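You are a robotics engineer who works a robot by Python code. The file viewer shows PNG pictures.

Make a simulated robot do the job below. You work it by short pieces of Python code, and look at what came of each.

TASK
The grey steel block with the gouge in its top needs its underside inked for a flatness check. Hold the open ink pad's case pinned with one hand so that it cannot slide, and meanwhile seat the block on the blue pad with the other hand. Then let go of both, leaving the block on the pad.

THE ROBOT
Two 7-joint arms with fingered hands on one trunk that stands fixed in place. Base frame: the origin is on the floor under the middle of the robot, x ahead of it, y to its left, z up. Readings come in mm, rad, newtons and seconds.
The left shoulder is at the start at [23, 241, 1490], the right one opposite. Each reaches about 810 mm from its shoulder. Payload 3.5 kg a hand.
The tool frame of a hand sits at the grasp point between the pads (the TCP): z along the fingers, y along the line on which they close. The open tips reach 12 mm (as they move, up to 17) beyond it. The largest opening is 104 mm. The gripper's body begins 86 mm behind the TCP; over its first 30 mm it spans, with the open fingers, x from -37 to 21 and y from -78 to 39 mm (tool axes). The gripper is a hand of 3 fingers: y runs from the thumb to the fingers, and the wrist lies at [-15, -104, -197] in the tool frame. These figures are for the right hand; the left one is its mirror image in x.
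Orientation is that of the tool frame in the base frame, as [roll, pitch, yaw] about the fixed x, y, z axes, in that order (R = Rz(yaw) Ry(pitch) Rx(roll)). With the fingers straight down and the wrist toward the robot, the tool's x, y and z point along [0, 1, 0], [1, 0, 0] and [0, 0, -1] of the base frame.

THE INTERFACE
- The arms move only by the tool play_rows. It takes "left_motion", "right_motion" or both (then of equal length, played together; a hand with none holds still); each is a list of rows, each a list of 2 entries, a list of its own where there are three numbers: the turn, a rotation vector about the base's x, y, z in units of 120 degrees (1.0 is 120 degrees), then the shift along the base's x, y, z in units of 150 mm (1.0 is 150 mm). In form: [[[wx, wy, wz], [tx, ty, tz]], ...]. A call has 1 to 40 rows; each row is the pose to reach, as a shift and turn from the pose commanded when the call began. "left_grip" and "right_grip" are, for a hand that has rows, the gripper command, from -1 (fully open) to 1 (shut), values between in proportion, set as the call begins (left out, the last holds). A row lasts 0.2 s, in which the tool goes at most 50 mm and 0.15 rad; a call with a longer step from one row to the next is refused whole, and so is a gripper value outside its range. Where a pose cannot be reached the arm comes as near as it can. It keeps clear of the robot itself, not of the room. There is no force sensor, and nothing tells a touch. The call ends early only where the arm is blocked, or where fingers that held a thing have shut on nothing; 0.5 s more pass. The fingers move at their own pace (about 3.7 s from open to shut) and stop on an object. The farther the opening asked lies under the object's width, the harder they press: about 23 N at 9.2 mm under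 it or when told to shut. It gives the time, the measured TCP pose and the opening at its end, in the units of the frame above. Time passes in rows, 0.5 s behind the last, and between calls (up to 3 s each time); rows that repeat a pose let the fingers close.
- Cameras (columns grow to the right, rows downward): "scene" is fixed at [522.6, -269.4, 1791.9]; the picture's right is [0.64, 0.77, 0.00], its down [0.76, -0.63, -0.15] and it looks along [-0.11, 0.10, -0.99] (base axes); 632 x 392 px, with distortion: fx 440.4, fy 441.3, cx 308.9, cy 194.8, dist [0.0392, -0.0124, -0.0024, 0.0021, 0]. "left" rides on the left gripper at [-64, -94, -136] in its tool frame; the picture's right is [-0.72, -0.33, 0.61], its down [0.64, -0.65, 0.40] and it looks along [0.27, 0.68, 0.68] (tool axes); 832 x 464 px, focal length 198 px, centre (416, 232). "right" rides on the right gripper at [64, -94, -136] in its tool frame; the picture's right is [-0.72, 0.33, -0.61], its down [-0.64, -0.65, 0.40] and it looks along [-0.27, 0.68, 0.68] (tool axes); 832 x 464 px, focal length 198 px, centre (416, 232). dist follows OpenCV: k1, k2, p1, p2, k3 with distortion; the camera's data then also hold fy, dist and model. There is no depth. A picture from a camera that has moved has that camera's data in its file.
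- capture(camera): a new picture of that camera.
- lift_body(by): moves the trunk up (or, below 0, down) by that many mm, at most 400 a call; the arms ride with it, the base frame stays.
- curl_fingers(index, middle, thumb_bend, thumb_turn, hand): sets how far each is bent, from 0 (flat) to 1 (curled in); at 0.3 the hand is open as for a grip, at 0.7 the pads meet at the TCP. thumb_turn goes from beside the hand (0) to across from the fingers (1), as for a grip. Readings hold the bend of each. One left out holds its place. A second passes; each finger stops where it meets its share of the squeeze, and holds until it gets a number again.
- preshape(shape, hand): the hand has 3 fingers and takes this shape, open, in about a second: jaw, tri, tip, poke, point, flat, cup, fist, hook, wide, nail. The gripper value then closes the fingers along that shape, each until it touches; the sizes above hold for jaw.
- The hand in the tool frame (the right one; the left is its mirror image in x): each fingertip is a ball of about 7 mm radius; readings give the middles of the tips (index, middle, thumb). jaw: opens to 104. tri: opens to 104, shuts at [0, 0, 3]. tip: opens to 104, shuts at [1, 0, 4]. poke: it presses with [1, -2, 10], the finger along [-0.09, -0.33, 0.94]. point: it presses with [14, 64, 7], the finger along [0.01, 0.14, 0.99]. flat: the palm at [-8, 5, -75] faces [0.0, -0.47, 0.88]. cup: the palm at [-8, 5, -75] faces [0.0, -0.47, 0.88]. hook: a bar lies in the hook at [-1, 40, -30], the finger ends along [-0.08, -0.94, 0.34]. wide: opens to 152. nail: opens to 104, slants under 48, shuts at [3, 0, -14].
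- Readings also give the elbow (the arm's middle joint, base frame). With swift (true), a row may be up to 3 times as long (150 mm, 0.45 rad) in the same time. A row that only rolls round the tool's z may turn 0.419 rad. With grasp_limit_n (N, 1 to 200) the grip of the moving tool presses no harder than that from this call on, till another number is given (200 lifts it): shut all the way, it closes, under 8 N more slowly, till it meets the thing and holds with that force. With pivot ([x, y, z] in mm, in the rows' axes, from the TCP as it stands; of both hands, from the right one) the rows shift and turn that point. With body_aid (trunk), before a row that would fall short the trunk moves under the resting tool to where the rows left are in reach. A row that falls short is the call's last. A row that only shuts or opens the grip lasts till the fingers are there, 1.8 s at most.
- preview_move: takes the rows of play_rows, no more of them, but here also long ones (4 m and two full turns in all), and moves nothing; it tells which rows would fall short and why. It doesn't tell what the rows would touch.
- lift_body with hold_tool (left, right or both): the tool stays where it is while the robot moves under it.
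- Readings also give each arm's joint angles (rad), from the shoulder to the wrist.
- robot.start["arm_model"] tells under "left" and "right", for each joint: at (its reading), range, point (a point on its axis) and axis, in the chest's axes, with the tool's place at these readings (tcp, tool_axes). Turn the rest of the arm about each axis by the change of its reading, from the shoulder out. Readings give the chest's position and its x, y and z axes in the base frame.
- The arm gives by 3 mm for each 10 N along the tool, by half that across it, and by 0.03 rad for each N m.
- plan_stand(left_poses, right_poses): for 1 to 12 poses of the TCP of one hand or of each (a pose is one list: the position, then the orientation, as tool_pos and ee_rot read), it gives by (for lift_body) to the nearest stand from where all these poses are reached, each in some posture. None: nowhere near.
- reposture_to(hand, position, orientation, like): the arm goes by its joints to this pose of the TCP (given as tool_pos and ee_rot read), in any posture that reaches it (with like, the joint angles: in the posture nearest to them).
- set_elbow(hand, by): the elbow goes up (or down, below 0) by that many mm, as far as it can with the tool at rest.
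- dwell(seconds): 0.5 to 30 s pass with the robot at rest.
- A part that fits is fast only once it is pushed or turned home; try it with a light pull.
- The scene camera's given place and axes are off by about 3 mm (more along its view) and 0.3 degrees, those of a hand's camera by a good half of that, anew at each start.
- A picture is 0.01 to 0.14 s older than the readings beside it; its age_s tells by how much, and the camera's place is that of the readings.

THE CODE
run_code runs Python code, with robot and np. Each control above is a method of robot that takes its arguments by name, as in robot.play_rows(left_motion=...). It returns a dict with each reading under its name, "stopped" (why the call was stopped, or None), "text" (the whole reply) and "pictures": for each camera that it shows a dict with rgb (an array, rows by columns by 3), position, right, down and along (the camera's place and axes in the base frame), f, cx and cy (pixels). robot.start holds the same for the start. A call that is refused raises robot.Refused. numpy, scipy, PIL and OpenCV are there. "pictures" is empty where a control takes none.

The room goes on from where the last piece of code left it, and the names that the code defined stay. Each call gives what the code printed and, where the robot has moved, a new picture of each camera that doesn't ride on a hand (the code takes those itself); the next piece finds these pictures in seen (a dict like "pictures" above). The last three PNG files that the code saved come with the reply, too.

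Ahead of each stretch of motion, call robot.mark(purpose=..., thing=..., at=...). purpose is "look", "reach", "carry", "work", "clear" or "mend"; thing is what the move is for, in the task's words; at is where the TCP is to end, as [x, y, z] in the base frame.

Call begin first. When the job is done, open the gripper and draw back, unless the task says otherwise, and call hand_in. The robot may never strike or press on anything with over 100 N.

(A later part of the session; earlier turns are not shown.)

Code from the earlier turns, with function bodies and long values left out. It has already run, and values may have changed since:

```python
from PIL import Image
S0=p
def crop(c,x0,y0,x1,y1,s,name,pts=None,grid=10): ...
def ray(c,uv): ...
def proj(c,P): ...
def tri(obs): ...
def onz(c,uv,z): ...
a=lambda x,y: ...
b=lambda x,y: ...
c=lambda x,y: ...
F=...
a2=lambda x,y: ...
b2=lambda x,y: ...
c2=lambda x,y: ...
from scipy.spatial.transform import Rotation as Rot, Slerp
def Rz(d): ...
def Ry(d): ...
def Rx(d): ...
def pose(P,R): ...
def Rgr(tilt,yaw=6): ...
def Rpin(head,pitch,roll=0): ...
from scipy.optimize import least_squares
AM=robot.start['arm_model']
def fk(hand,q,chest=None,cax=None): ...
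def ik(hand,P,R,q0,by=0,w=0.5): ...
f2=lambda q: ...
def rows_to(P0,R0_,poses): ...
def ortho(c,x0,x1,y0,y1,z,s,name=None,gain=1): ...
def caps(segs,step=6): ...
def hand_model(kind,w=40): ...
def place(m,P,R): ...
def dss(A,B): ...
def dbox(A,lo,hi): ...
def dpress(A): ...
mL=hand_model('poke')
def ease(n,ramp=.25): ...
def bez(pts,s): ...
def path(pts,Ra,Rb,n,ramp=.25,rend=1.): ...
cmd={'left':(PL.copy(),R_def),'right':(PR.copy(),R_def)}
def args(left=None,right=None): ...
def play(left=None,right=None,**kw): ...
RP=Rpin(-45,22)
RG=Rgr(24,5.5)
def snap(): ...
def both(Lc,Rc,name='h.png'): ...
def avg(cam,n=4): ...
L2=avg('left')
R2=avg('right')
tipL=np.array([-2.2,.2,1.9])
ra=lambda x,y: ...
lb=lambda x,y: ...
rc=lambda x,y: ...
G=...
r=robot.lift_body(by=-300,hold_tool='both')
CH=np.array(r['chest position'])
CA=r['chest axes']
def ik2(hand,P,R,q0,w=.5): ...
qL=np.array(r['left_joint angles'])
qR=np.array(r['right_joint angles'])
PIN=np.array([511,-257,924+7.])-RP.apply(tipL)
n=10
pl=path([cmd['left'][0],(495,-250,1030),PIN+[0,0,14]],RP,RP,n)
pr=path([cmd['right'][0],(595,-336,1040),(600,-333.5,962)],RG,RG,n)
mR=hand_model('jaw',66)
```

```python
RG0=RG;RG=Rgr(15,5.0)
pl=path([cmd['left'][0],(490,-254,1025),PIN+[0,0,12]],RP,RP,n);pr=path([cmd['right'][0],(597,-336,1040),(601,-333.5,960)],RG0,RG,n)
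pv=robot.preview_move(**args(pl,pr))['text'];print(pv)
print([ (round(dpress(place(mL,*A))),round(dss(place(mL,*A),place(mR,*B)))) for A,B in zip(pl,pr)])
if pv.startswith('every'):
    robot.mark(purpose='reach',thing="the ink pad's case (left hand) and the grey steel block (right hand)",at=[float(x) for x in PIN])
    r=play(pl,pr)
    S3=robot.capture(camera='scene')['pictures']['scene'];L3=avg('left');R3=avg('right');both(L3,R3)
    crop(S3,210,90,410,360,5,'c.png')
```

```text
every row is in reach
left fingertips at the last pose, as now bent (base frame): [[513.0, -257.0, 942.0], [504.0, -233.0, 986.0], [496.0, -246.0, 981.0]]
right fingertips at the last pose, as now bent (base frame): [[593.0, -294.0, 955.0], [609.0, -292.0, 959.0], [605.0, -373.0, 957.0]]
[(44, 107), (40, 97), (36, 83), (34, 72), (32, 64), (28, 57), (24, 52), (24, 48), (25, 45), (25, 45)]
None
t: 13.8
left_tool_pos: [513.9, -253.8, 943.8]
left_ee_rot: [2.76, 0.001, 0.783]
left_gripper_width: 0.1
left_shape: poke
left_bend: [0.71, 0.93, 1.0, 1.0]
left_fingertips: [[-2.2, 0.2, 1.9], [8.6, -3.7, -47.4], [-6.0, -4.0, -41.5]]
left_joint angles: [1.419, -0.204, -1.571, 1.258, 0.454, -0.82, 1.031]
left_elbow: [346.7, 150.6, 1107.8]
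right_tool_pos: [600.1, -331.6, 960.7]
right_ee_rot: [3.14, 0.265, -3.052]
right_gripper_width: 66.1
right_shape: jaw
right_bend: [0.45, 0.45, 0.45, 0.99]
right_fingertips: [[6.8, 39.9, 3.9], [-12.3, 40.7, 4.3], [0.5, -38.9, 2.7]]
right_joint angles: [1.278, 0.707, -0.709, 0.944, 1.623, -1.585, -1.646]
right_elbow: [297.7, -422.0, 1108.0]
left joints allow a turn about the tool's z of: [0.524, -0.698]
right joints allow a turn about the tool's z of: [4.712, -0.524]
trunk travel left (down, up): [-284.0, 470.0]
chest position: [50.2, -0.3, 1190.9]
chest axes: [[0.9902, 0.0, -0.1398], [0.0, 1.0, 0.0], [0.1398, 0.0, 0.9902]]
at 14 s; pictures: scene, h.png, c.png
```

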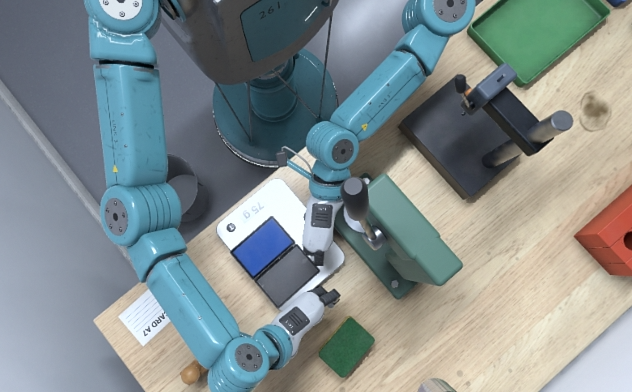

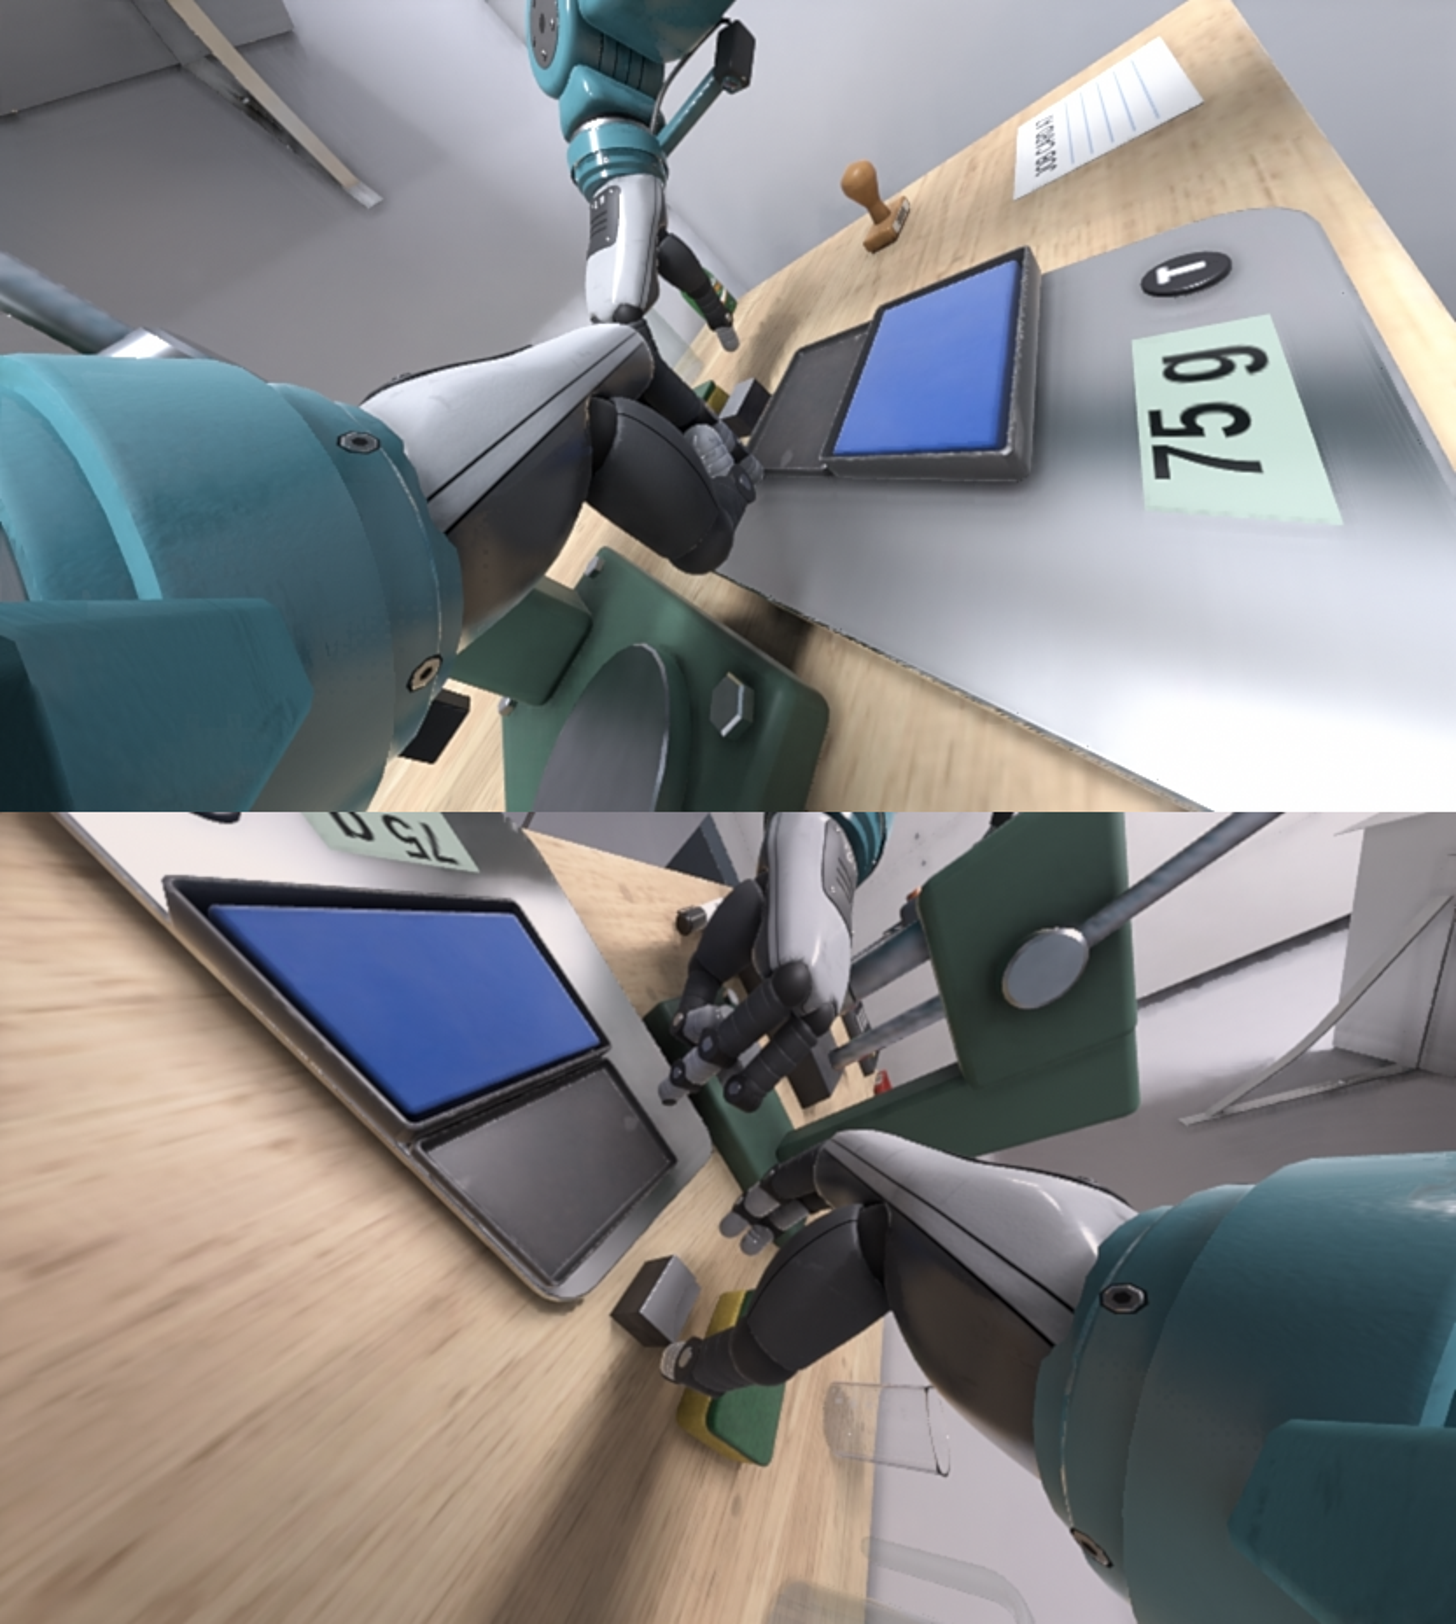

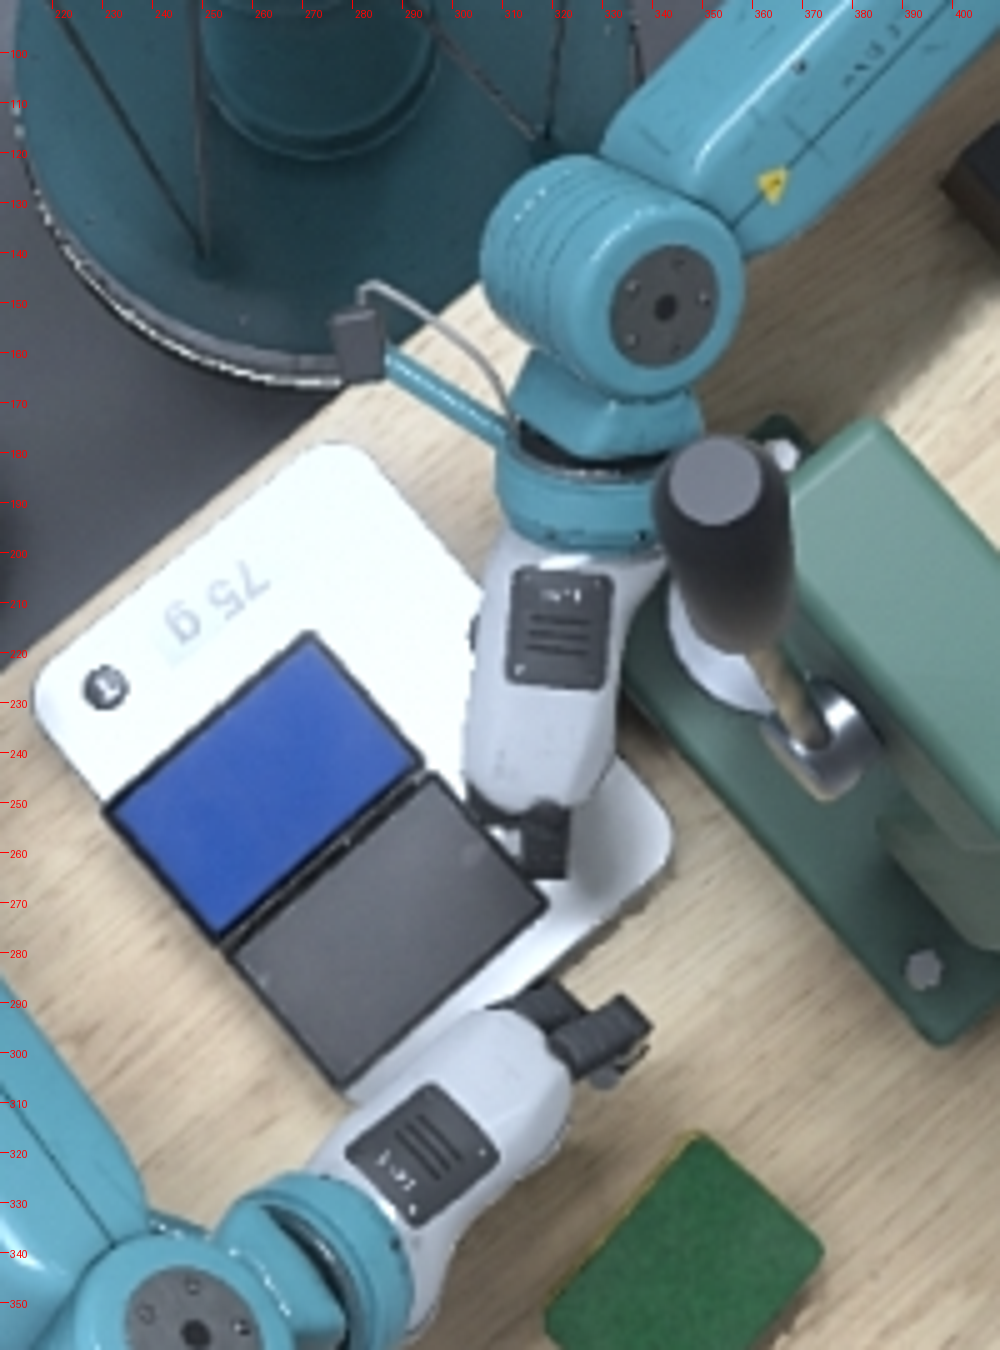

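```python
S4=robot.capture(camera='scene')['pictures']['scene']
print(np.abs(S4['rgb'][200:320,220:340].astype(int)-S3['rgb'][200:320,220:340]).mean())
crop(R3,80,20,410,310,4,'a.png');crop(L3,400,130,610,290,7,'b.png');crop(S4,210,190,350,330,10,'c.png')
```

```text
0.7530555555555556
at 14 s; pictures: a.png, b.png, c.png
```

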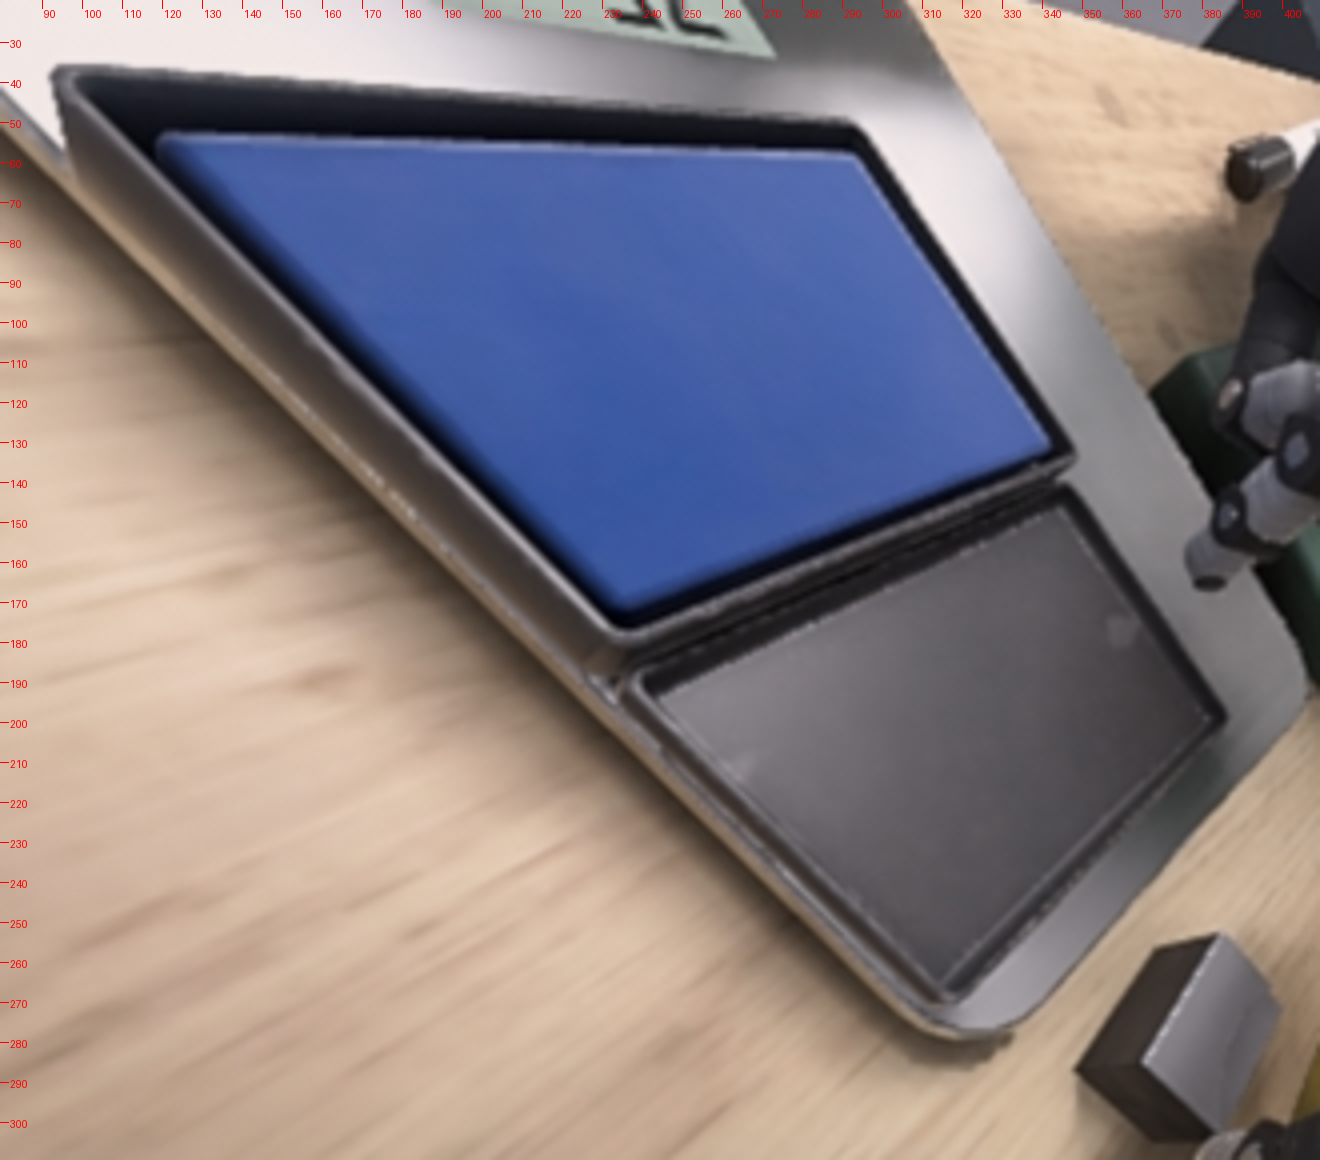

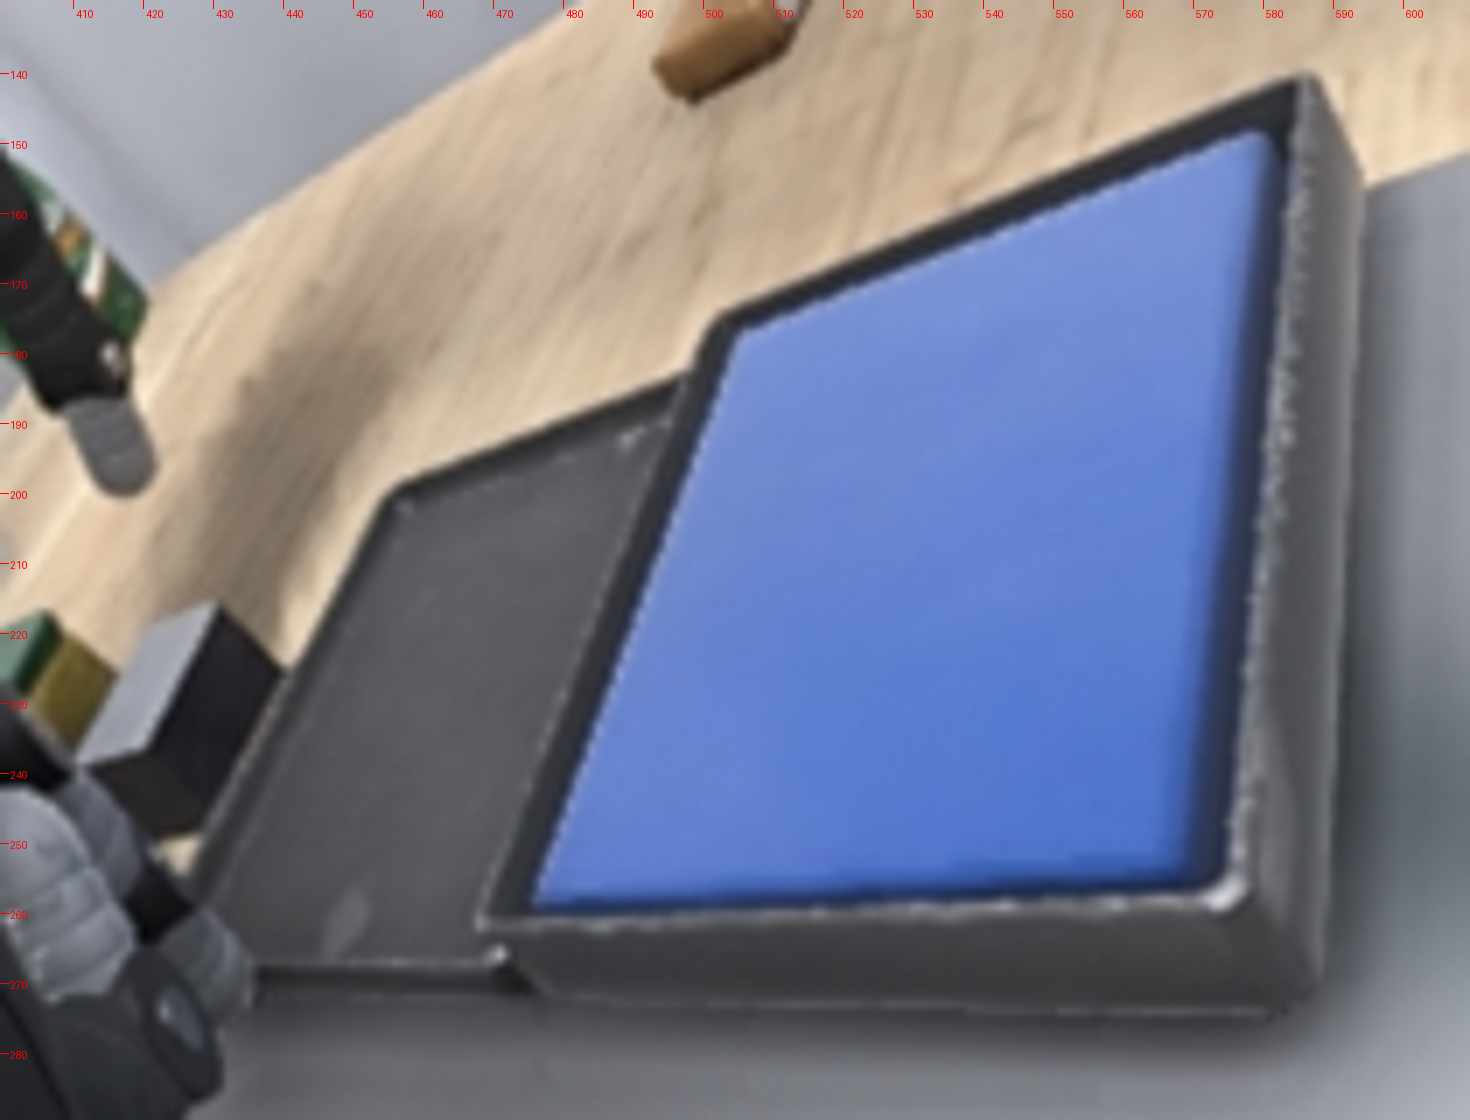

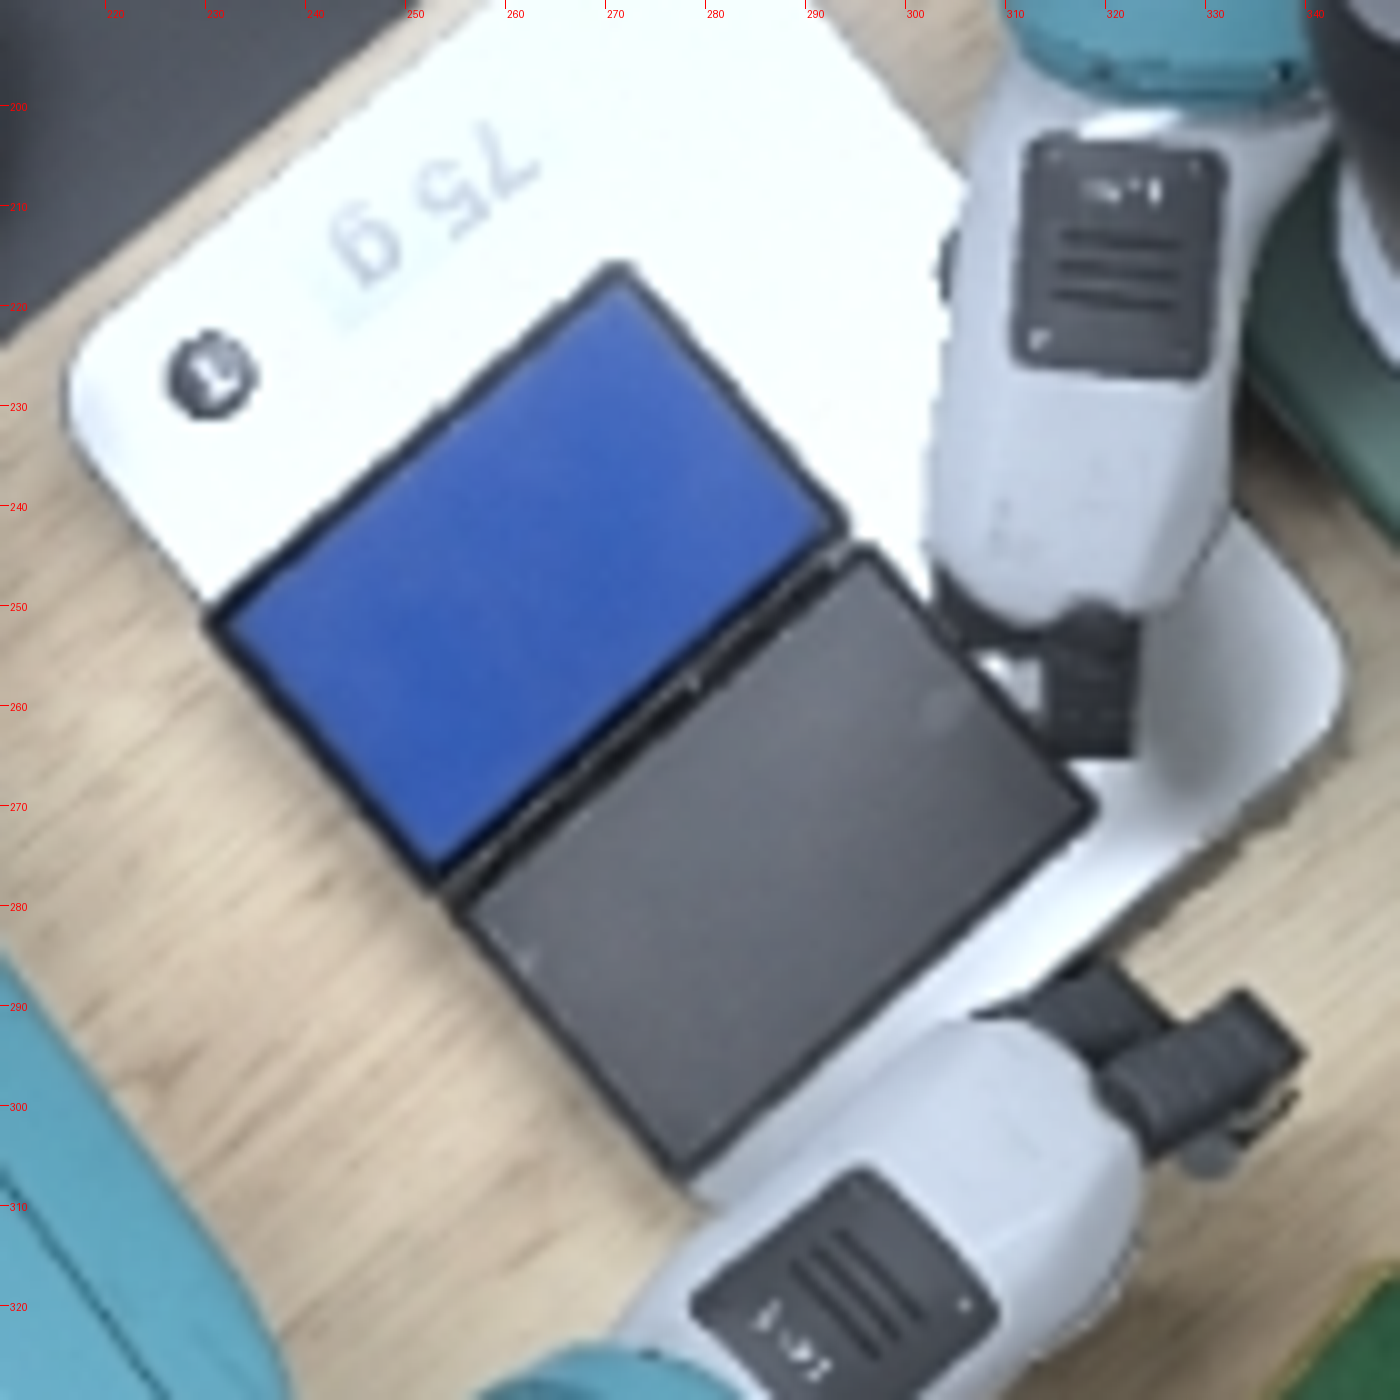

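```python
ra=lambda x,y:(R3,(80+x/4-.5,20+y/4-.5))
lb=lambda x,y:(L3,(400+x/7-.5,130+y/7-.5))
sc=lambda x,y:(S4,(210+x/10-.5,190+y/10-.5))
H={'case nl':[ra(858,119),lb(1232,897),sc(620,257)],'case nr':[ra(58,69),lb(1306,73),sc(203,625)],'case fr':[ra(625,642),lb(716,315),sc(434,897)],'case fl':[ra(1077,459),lb(479,926),sc(850,524)],
'lid fr':[ra(948,1003),lb(390,488),sc(682,1187)],'lid fl':[ra(1228,716),sc(1100,806)],'stain':[ra(1122,630),lb(347,925),sc(941,712)],
'pad nl':[ra(858,155),sc(620,285)],'pad nr':[ra(162,135),lb(1262,128),sc(228,625)],'pad fr':[ra(626,605),lb(739,333),sc(435,872)],'pad fl':[ra(1052,442),lb(532,900),sc(828,522)],
'blk nl':[ra(1222,934),lb(148,748)],'blk nr':[ra(1142,1063),lb(218,600)],'blk fl':[ra(1284,1008),lb(72,764)],'blk nr bot':[ra(1073,1069),lb(287,674)]}
HP={}
for k,o in H.items():
    P,e=tri(o);HP[k]=P;print(k,P,np.array(e).ravel(),tri(o[:2])[0])
crop(R3,343,246,408,312,18,'a.png',grid=5)
im=np.array(ortho(R3,570,635,-365,-300,928.5,16)).astype(float)
Image.fromarray(np.clip((im-70)*2.6,0,255).astype(np.uint8)).save('b.png')
print(onz(*ra(1073,1069),904),onz(*ra(1157,947),904),onz(*ra(1153,1141),904))
Pl=np.array(r['left_tool_pos']);print('tip px',(proj(R3,Pl+RP.apply(tipL))[0]-[80,20]+.5)*4)
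```

```text
case nl [ 408.2 -269.1  935.9] [ 0.4 -0.6  1.5  0.9 -0.   0.5] [ 408.8 -269.7  935.9]
case nr [ 411.2 -376.   934.6] [ 4.2  1.4  1.  -0.3 -0.3  0.3] [ 411.4 -376.8  934.6]
case fr [ 480.5 -374.5  934.1] [-0.3 -2.5 -0.2  1.  -0.3  0.7] [ 481.2 -375.8  934.2]
case fl [ 478.  -267.9  934.3] [-0.7 -2.2  0.1  1.2  0.3  1. ] [ 479.5 -269.1  934.1]
lid fr [ 552.9 -373.7  926.3] [ 0.3 -2.2 -0.2  0.6 -0.5  1. ] [ 553.7 -375.2  926.3]
lid fl [ 550.2 -264.7  925.9] [-0.7 -1.3  0.4  0.8] [ 550.2 -264.7  925.9]
stain [ 516.  -277.1  922.3] [-1.  -1.2 -0.6  0.5  0.1  0.6] [ 516.9 -277.6  922.1]
pad nl [ 412.  -271.6  931.9] [-0.9 -1.   0.4  0.2] [ 412.  -271.6  931.9]
pad nr [ 415.  -372.1  932.5] [ 0.8 -1.   1.6 -0.4  0.2  0.6] [ 415.7 -372.7  932.5]
pad fr [ 476.5 -370.8  932.8] [-0.3 -0.9 -0.1  0.3 -0.   0.3] [ 476.7 -371.2  932.8]
pad fl [ 473.5 -271.4  933.5] [-0.3 -1.2 -0.7  1.6 -0.4  0.7] [ 474.2 -272.7  933.5]
blk nl [ 589.4 -316.2  927. ] [-1.2 -0.  -0.9  0. ] [ 589.4 -316.2  927. ]
blk nr [ 592.6 -355.5  927.6] [-0.7  0.  -0.4  0. ] [ 592.6 -355.5  927.6]
blk fl [ 616.7 -315.6  927.5] [-1.7  0.  -1.2 -0.1] [ 616.7 -315.6  927.5]
blk nr bot [ 592.5 -355.3  903.5] [ 0.6  0.   0.3 -0.1] [ 592.5 -355.3  903.5]
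[ 591.9 -355.9  904. ] [ 588.9 -316.5  904. ] [ 621.3 -353.5  904. ]
tip px [1204.5  554.6]
at 14 s; pictures: a.png, b.png
```

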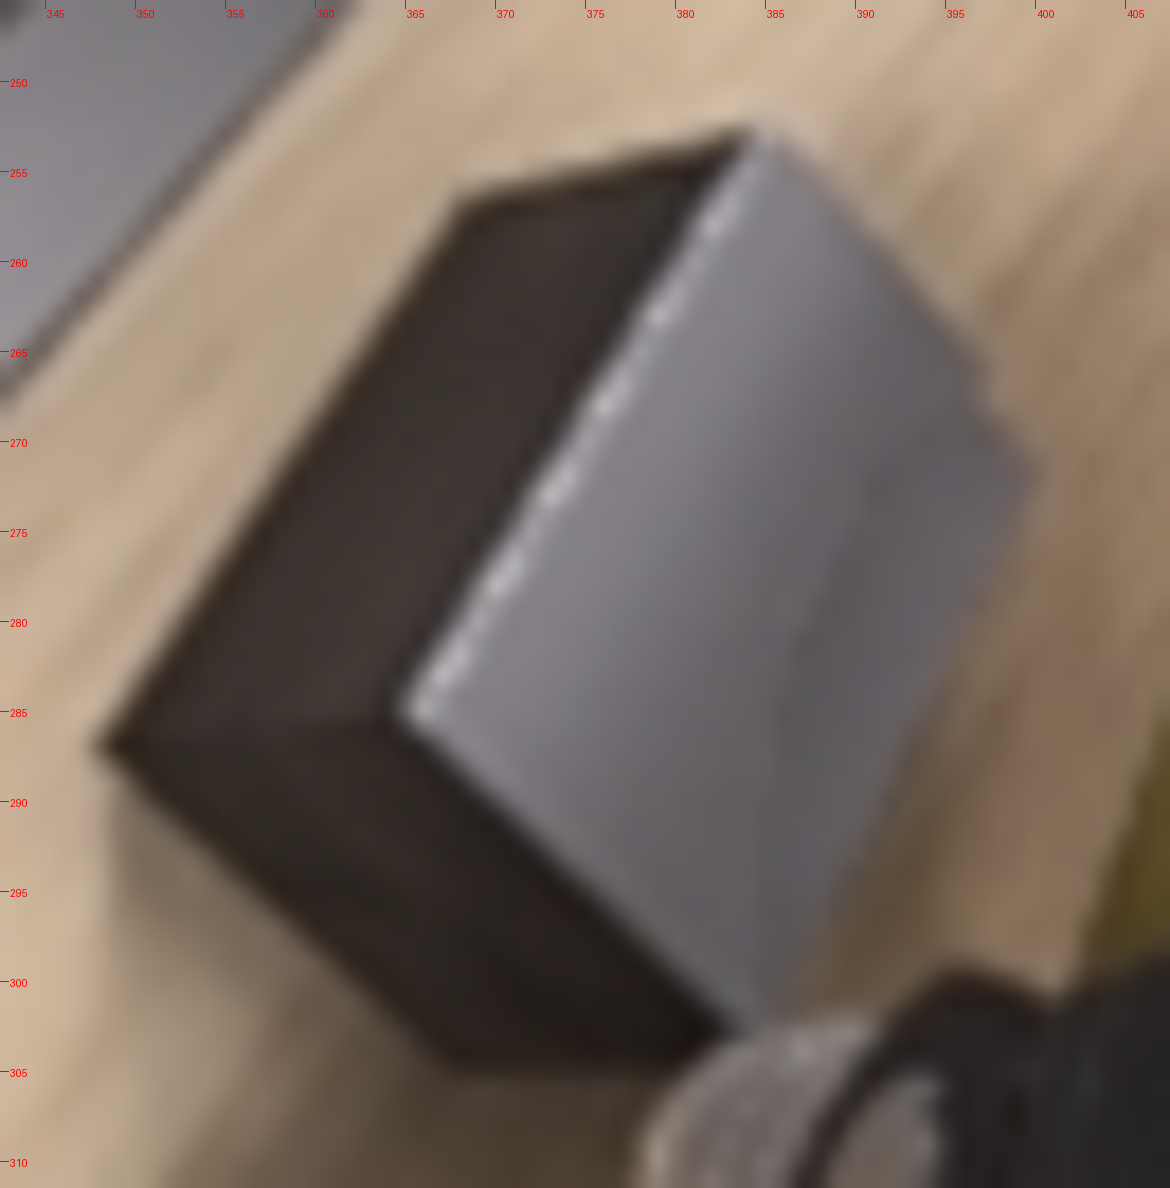

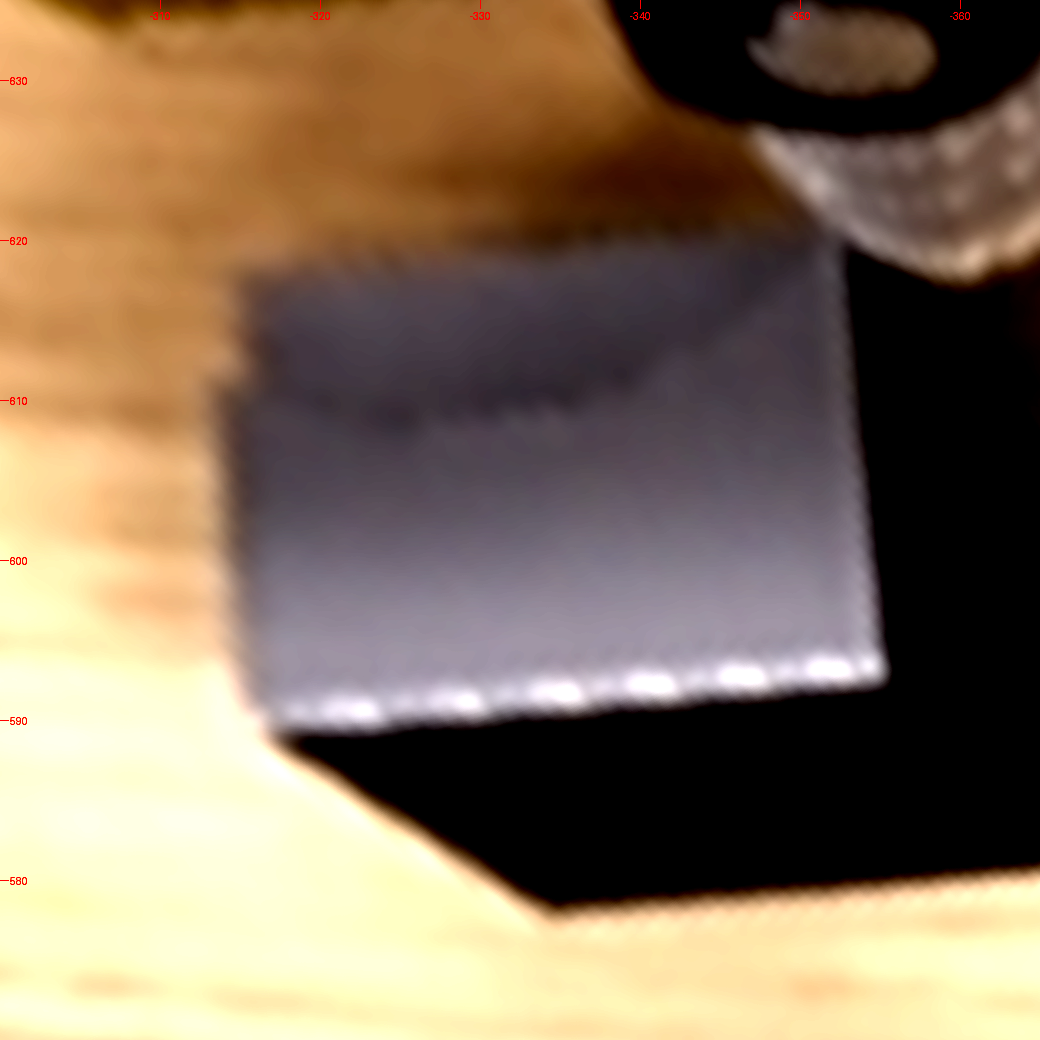

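```python
cmd['left']=(np.array([514,-254,944.3]),RP);cmd['right']=(np.array([600.1,-332.2,960.6]),RG)
qL=np.array(r['left_joint angles']);qR=np.array(r['right_joint angles'])
GR=np.array([603,-334.8,921.])
for tilt,pyaw in ((15,1.6),):
  Rpl=place(hand_model('jaw',58),np.array([442,-325,950]),Rgr(tilt,pyaw));Rg=place(hand_model('jaw',66),GR,RG)
  for px in (510,516,522):
    for head in (-45,-52,-58):
        R_=Rpin(head,22);P_=np.array([px,-286,930])-R_.apply(tipL);A=place(mL,P_,R_)
        q,e,pts=ik2('left',P_,R_,qL)
        print(px,head,np.array([dpress(A),dss(A,Rpl),dss(A,Rg),dpress(np.array([[*pts[5],50]]))]),f2(q),round(e,1))
```

```text
510 -45 [37.3  8.4 38.9 42.3] [ 1.39 -0.32 -1.58  1.09  0.44 -0.77  1.03] 0.0
510 -52 [24.2 15.8 39.  25.3] [ 1.42 -0.29 -1.61  1.08  0.59 -0.64  0.87] 0.0
510 -58 [13.  22.  37.3  9.6] [ 1.46 -0.28 -1.64  1.04  0.77 -0.52  0.7 ] 0.0
516 -45 [32.6 11.6 33.  36.3] [ 1.4  -0.33 -1.58  1.06  0.46 -0.75  1.01] 0.0
516 -52 [19.3 19.1 33.5 19.3] [ 1.43 -0.3  -1.61  1.04  0.61 -0.62  0.85] 0.0
516 -58 [ 8.4 25.5 31.8  3.6] [ 1.46 -0.29 -1.64  1.    0.81 -0.5   0.65] 0.0
522 -45 [27.9 15.2 27.1 30.3] [ 1.4  -0.33 -1.58  1.03  0.47 -0.73  0.99] 0.0
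522 -52 [14.5 23.  28.  13.3] [ 1.43 -0.31 -1.61  1.01  0.64 -0.6   0.82] 0.0
522 -58 [ 3.7 29.5 26.4 -2.3] [ 1.46 -0.3  -1.63  0.97  0.85 -0.49  0.6 ] 0.0
at 14 s; pictures: none, as the robot has not moved
```

```python
for pyaw in (1.6,12,22):
  Rpl=place(hand_model('jaw',56),np.array([441,-330,950]),Rgr(15,pyaw))
  q,e,pts=ik2('right',np.array([441,-330,950]),Rgr(15,pyaw),qR);print(pyaw,f2(q),e)
  res=[]
  for px in (510,516,522,528):
   for head in (-35,-40,-45,-50,-55):
    for pitch in (16,22,30):
     for roll in (-16,-8,0):
        R_=Rpin(head,pitch,roll);P_=np.array([px,-284,930])-R_.apply(tipL);A=place(mL,P_,R_)
        d=(dpress(A),dss(A,Rpl),dss(A,Rg),dpress(np.array([[*(P_+R_.apply([15,-104,-197])),48]])))
        res.append((min(d),px,head,pitch,roll,*d))
  res.sort(reverse=True);print(np.array(res[:6]))
```

```text
1.6 [ 0.88  1.34 -0.75  1.87  1.94 -1.16 -1.34] 0.0036682859853783807
[[ 31.  522.  -50.   30.    0.   31.2  31.   33.1  37.9]
 [ 29.7 510.  -45.   30.  -16.   29.7  30.9  38.2  43.8]
 [ 29.7 522.  -45.   30.   -8.   30.4  31.4  29.7  40.6]
 [ 29.1 510.  -50.   30.   -8.   29.2  29.1  41.   38.6]
 [ 28.6 516.  -45.   30.   -8.   35.8  28.6  35.3  46.2]
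 [ 28.4 516.  -40.   30.  -16.   34.7  28.4  33.1  51.4]]
12 [ 0.87  1.25 -0.68  1.78  1.95 -1.34 -1.51] 0.0031701334396881543
[[ 32.6 516.  -50.   30.    0.   36.6  32.6  38.9  43.5]
 [ 32.1 516.  -45.   30.   -8.   35.8  32.1  35.3  46.2]
 [ 31.6 516.  -40.   30.  -16.   34.7  31.6  33.1  51.4]
 [ 31.2 522.  -50.   30.    0.   31.2  35.8  33.1  37.9]
 [ 30.1 510.  -55.   30.    0.   30.1  32.4  43.1  36. ]
 [ 29.8 510.  -50.   30.    0.   36.6  29.8  44.7  49.1]]
22 [ 0.89  1.17 -0.65  1.69  1.95 -1.51 -1.65] 0.0026009792227216174
[[ 36.6 516.  -50.   30.    0.   36.6  37.1  38.9  43.5]
 [ 35.3 516.  -45.   30.   -8.   35.8  36.5  35.3  46.2]
 [ 33.9 510.  -50.   30.    0.   36.6  33.9  44.7  49.1]
 [ 33.2 510.  -45.   30.   -8.   37.3  33.2  41.   51.8]
 [ 33.1 516.  -40.   30.  -16.   34.7  36.   33.1  51.4]
 [ 32.7 510.  -40.   30.  -16.   34.7  32.7  38.7  56.8]]
at 14 s; pictures: none, as the robot has not moved
```

```python
RP1=Rpin(-50,30);PIN=np.array([516,-286,922.5+8])-RP1.apply(tipL);print(PIN)
pl=path([cmd['left'][0],PIN+[0,0,14],PIN+[0,0,4]],RP,RP1,5,rend=.9)+[(PIN+[0,0,dz],RP1) for dz in (1.5,-.5,-1.5)]
pr=path([cmd['right'][0],GR+[0,0,25],GR],RG,RG,8)
print([ (round(dpress(place(mL,*A))),round(dss(place(mL,*A),place(mR,*B))),round(dbox(place(mL,*A),(408,-376,900),(481,-267,936)))) for A,B in zip(pl,pr)])
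print(f2(ik2('left',PIN,RP1,qL)[0]))
pv=robot.preview_move(**args(pl,pr))['text'];print(pv)
if pv.startswith('every'):
    robot.mark(purpose='work',thing="the open ink pad's case (pin it with the left hand)",at=[float(x) for x in pl[-1][0]])
    r=play(pl,pr)
    S5=robot.capture(camera='scene')['pictures']['scene'];L5=avg('left',2);R5=avg('right',2);both(L5,R5)
```

```text
[ 517.  -283.7  932. ]
[(24, 41, 30), (26, 41, 30), (29, 40, 31), (34, 38, 25), (37, 38, 21), (37, 38, 19), (37, 38, 17), (37, 38, 16)]
[ 1.32 -0.24 -1.57  1.15  0.24 -0.61  1.07]
every row is in reach
left fingertips at the last pose, as now bent (base frame): [[516.0, -287.0, 928.0], [506.0, -257.0, 969.0], [497.0, -270.0, 964.0]]
right fingertips at the last pose, as now bent (base frame): [[595.0, -296.0, 915.0], [612.0, -295.0, 919.0], [608.0, -376.0, 918.0]]
None
t: 15.8
left_tool_pos: [516.2, -283.5, 931.2]
left_ee_rot: [2.62, 0.001, 0.699]
left_gripper_width: 0.1
left_shape: poke
left_bend: [0.71, 0.93, 1.0, 1.0]
left_fingertips: [[-2.2, 0.2, 1.9], [8.6, -3.7, -47.4], [-6.0, -4.0, -41.5]]
left_joint angles: [1.318, -0.248, -1.567, 1.143, 0.239, -0.616, 1.072]
left_elbow: [334.4, 134.5, 1079.3]
right_tool_pos: [603.6, -335.1, 921.1]
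right_ee_rot: [3.14, 0.266, -3.052]
right_gripper_width: 66.1
right_shape: jaw
right_bend: [0.45, 0.45, 0.45, 0.99]
right_fingertips: [[6.8, 39.9, 3.9], [-12.3, 40.7, 4.3], [0.5, -38.9, 2.7]]
right_joint angles: [1.23, 0.679, -0.707, 0.871, 1.606, -1.536, -1.731]
right_elbow: [296.2, -413.4, 1091.6]
left joints allow a turn about the tool's z of: [0.698, -0.524]
right joints allow a turn about the tool's z of: [3.316, -0.524]
trunk travel left (down, up): [-284.0, 470.0]
chest position: [50.3, -0.2, 1190.9]
chest axes: [[0.9902, 0.0, -0.1399], [0.0, 1.0, -0.0001], [0.1399, 0.0001, 0.9902]]
at 16 s; pictures: scene, h.png
```

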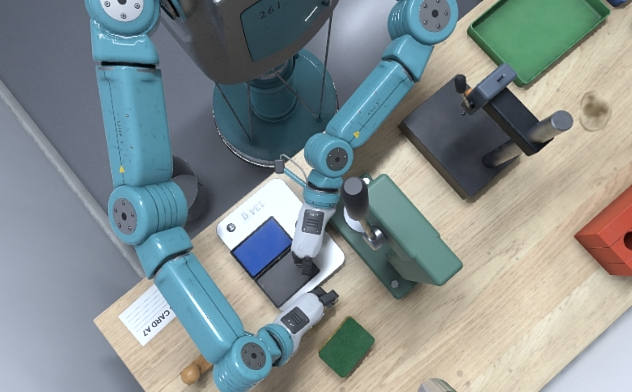

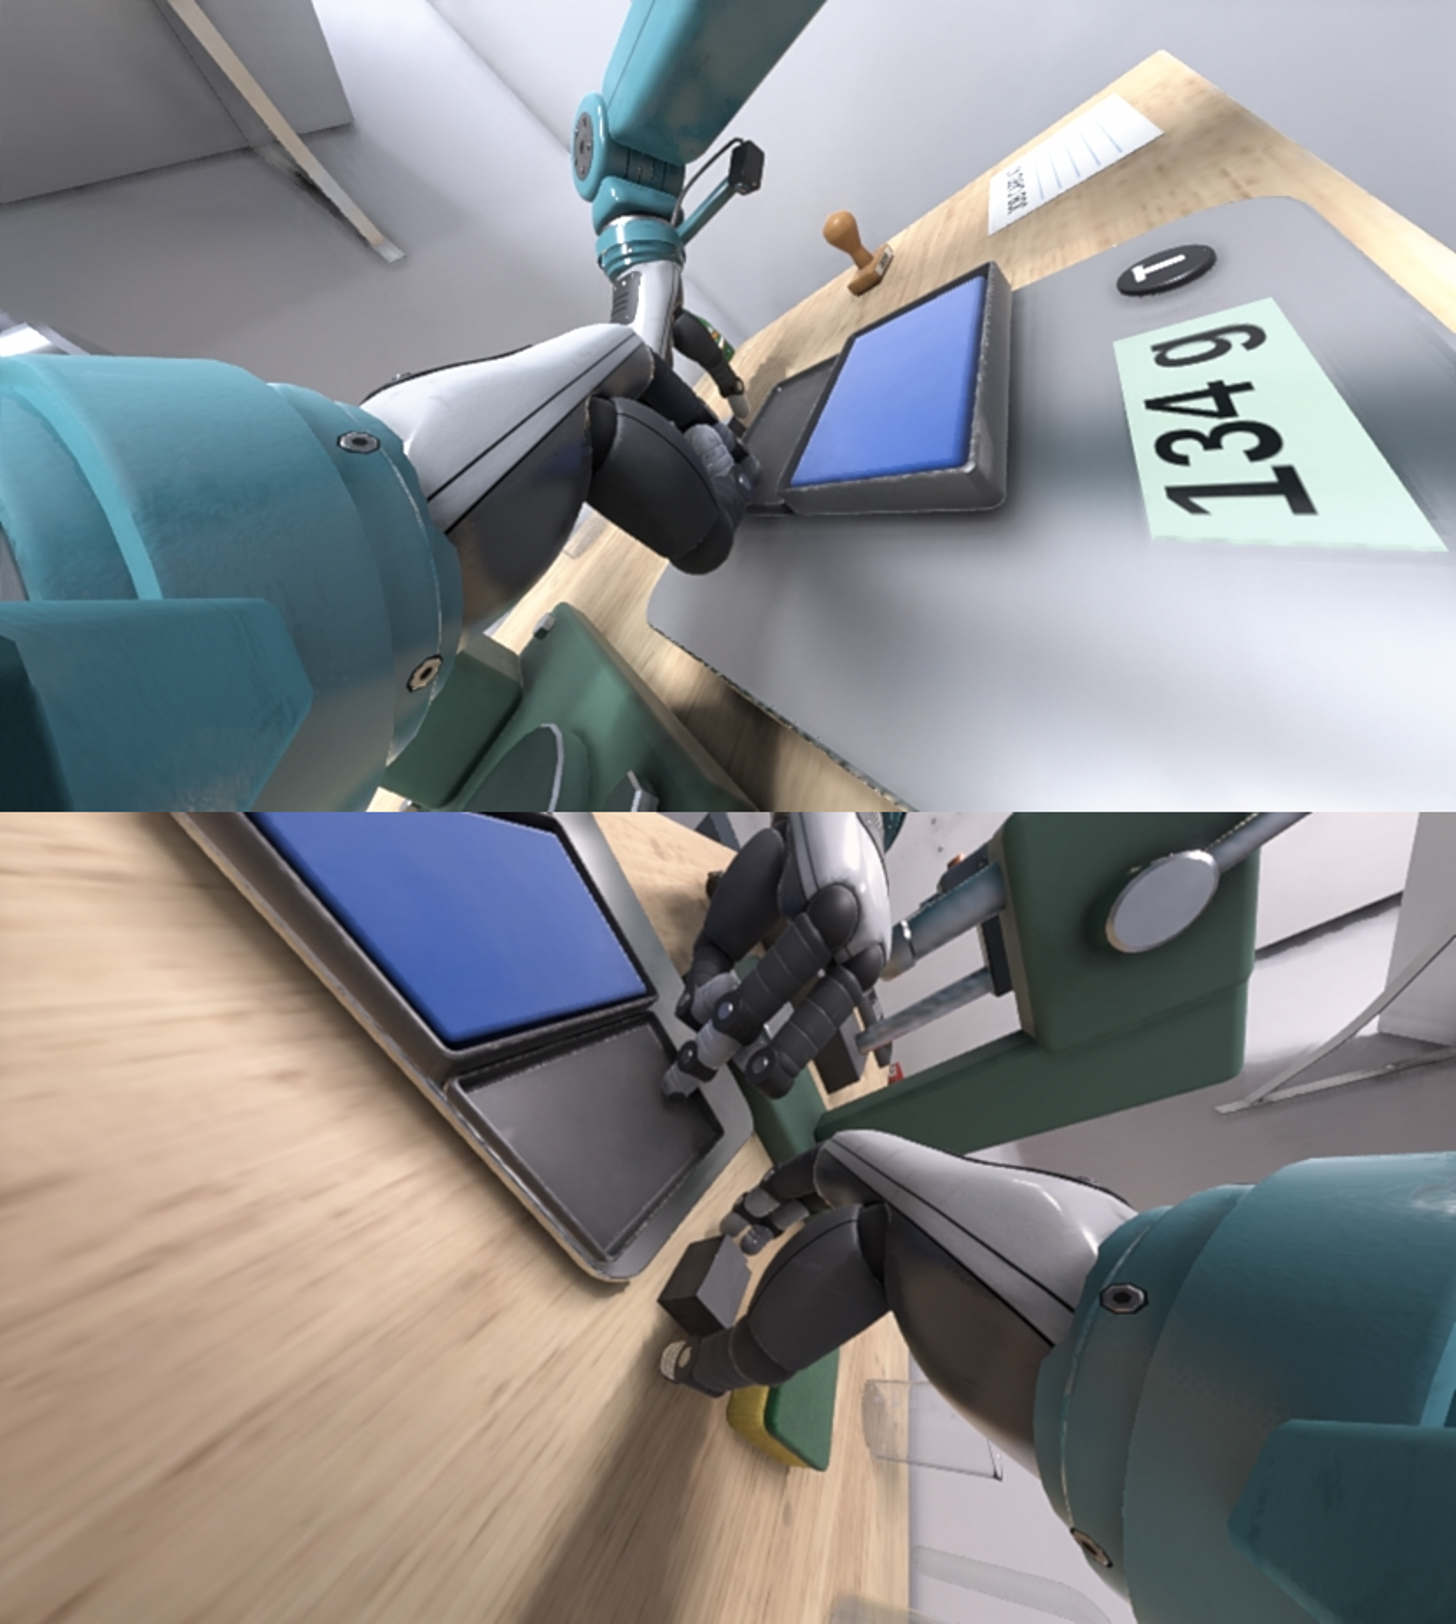

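```python
P0=cmd['left'][0]
robot.mark(purpose='work',thing="the open ink pad's case (pin it with the left hand)",at=[float(x) for x in P0+[0,0,-3.5]])
r=play([(P0+[0,0,-2],RP1),(P0+[0,0,-3.5],RP1)])
S5=robot.capture(camera='scene')['pictures']['scene'];L5=avg('left',1);R5=avg('right',1);both(L5,R5)
Pr=np.array(r['right_tool_pos']);Rr=Rot.from_euler('xyz',r['right_ee_rot'])
def box(cx,cy,z0,z1,yaw,w=30,l=40):
    return np.array([np.array([cx,cy,z])+Rz(yaw).apply([sx*w/2,sy*l/2,0]) for z in (z0,z1) for sx in (-1,1) for sy in (-1,1)])
crop(R5,365,215,465,335,10,'a.png',pts=np.vstack([proj(R5,box(605,-334.7,903.5,927.5,4.7)),proj(R5,Rr.apply(r['right_fingertips'])+Pr)]))
```

```text
None
t: 16.3
left_tool_pos: [515.5, -284.2, 930.5]
left_ee_rot: [2.619, 0.001, 0.699]
left_gripper_width: 0.1
left_shape: poke
left_bend: [0.71, 0.93, 1.0, 1.0]
left_fingertips: [[-2.2, 0.2, 1.9], [8.6, -3.7, -47.4], [-6.0, -4.0, -41.5]]
left_joint angles: [1.312, -0.248, -1.567, 1.141, 0.232, -0.613, 1.072]
left_elbow: [334.4, 142.0, 1080.6]
right_tool_pos: [603.1, -335.2, 921.3]
right_ee_rot: [3.142, 0.266, -3.051]
right_gripper_width: 66.1
right_shape: jaw
right_bend: [0.45, 0.45, 0.45, 0.99]
right_fingertips: [[6.8, 39.9, 3.9], [-12.3, 40.7, 4.3], [0.5, -38.9, 2.7]]
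right_joint angles: [1.23, 0.679, -0.707, 0.871, 1.606, -1.536, -1.731]
right_elbow: [296.2, -413.4, 1091.6]
left joints allow a turn about the tool's z of: [0.698, -0.524]
trunk travel left (down, up): [-284.0, 470.0]
chest position: [49.8, -0.1, 1191.0]
chest axes: [[0.9902, 0.0, -0.1394], [0.0, 1.0, -0.0002], [0.1394, 0.0002, 0.9902]]
at 16 s; pictures: scene, h.png, a.png
```

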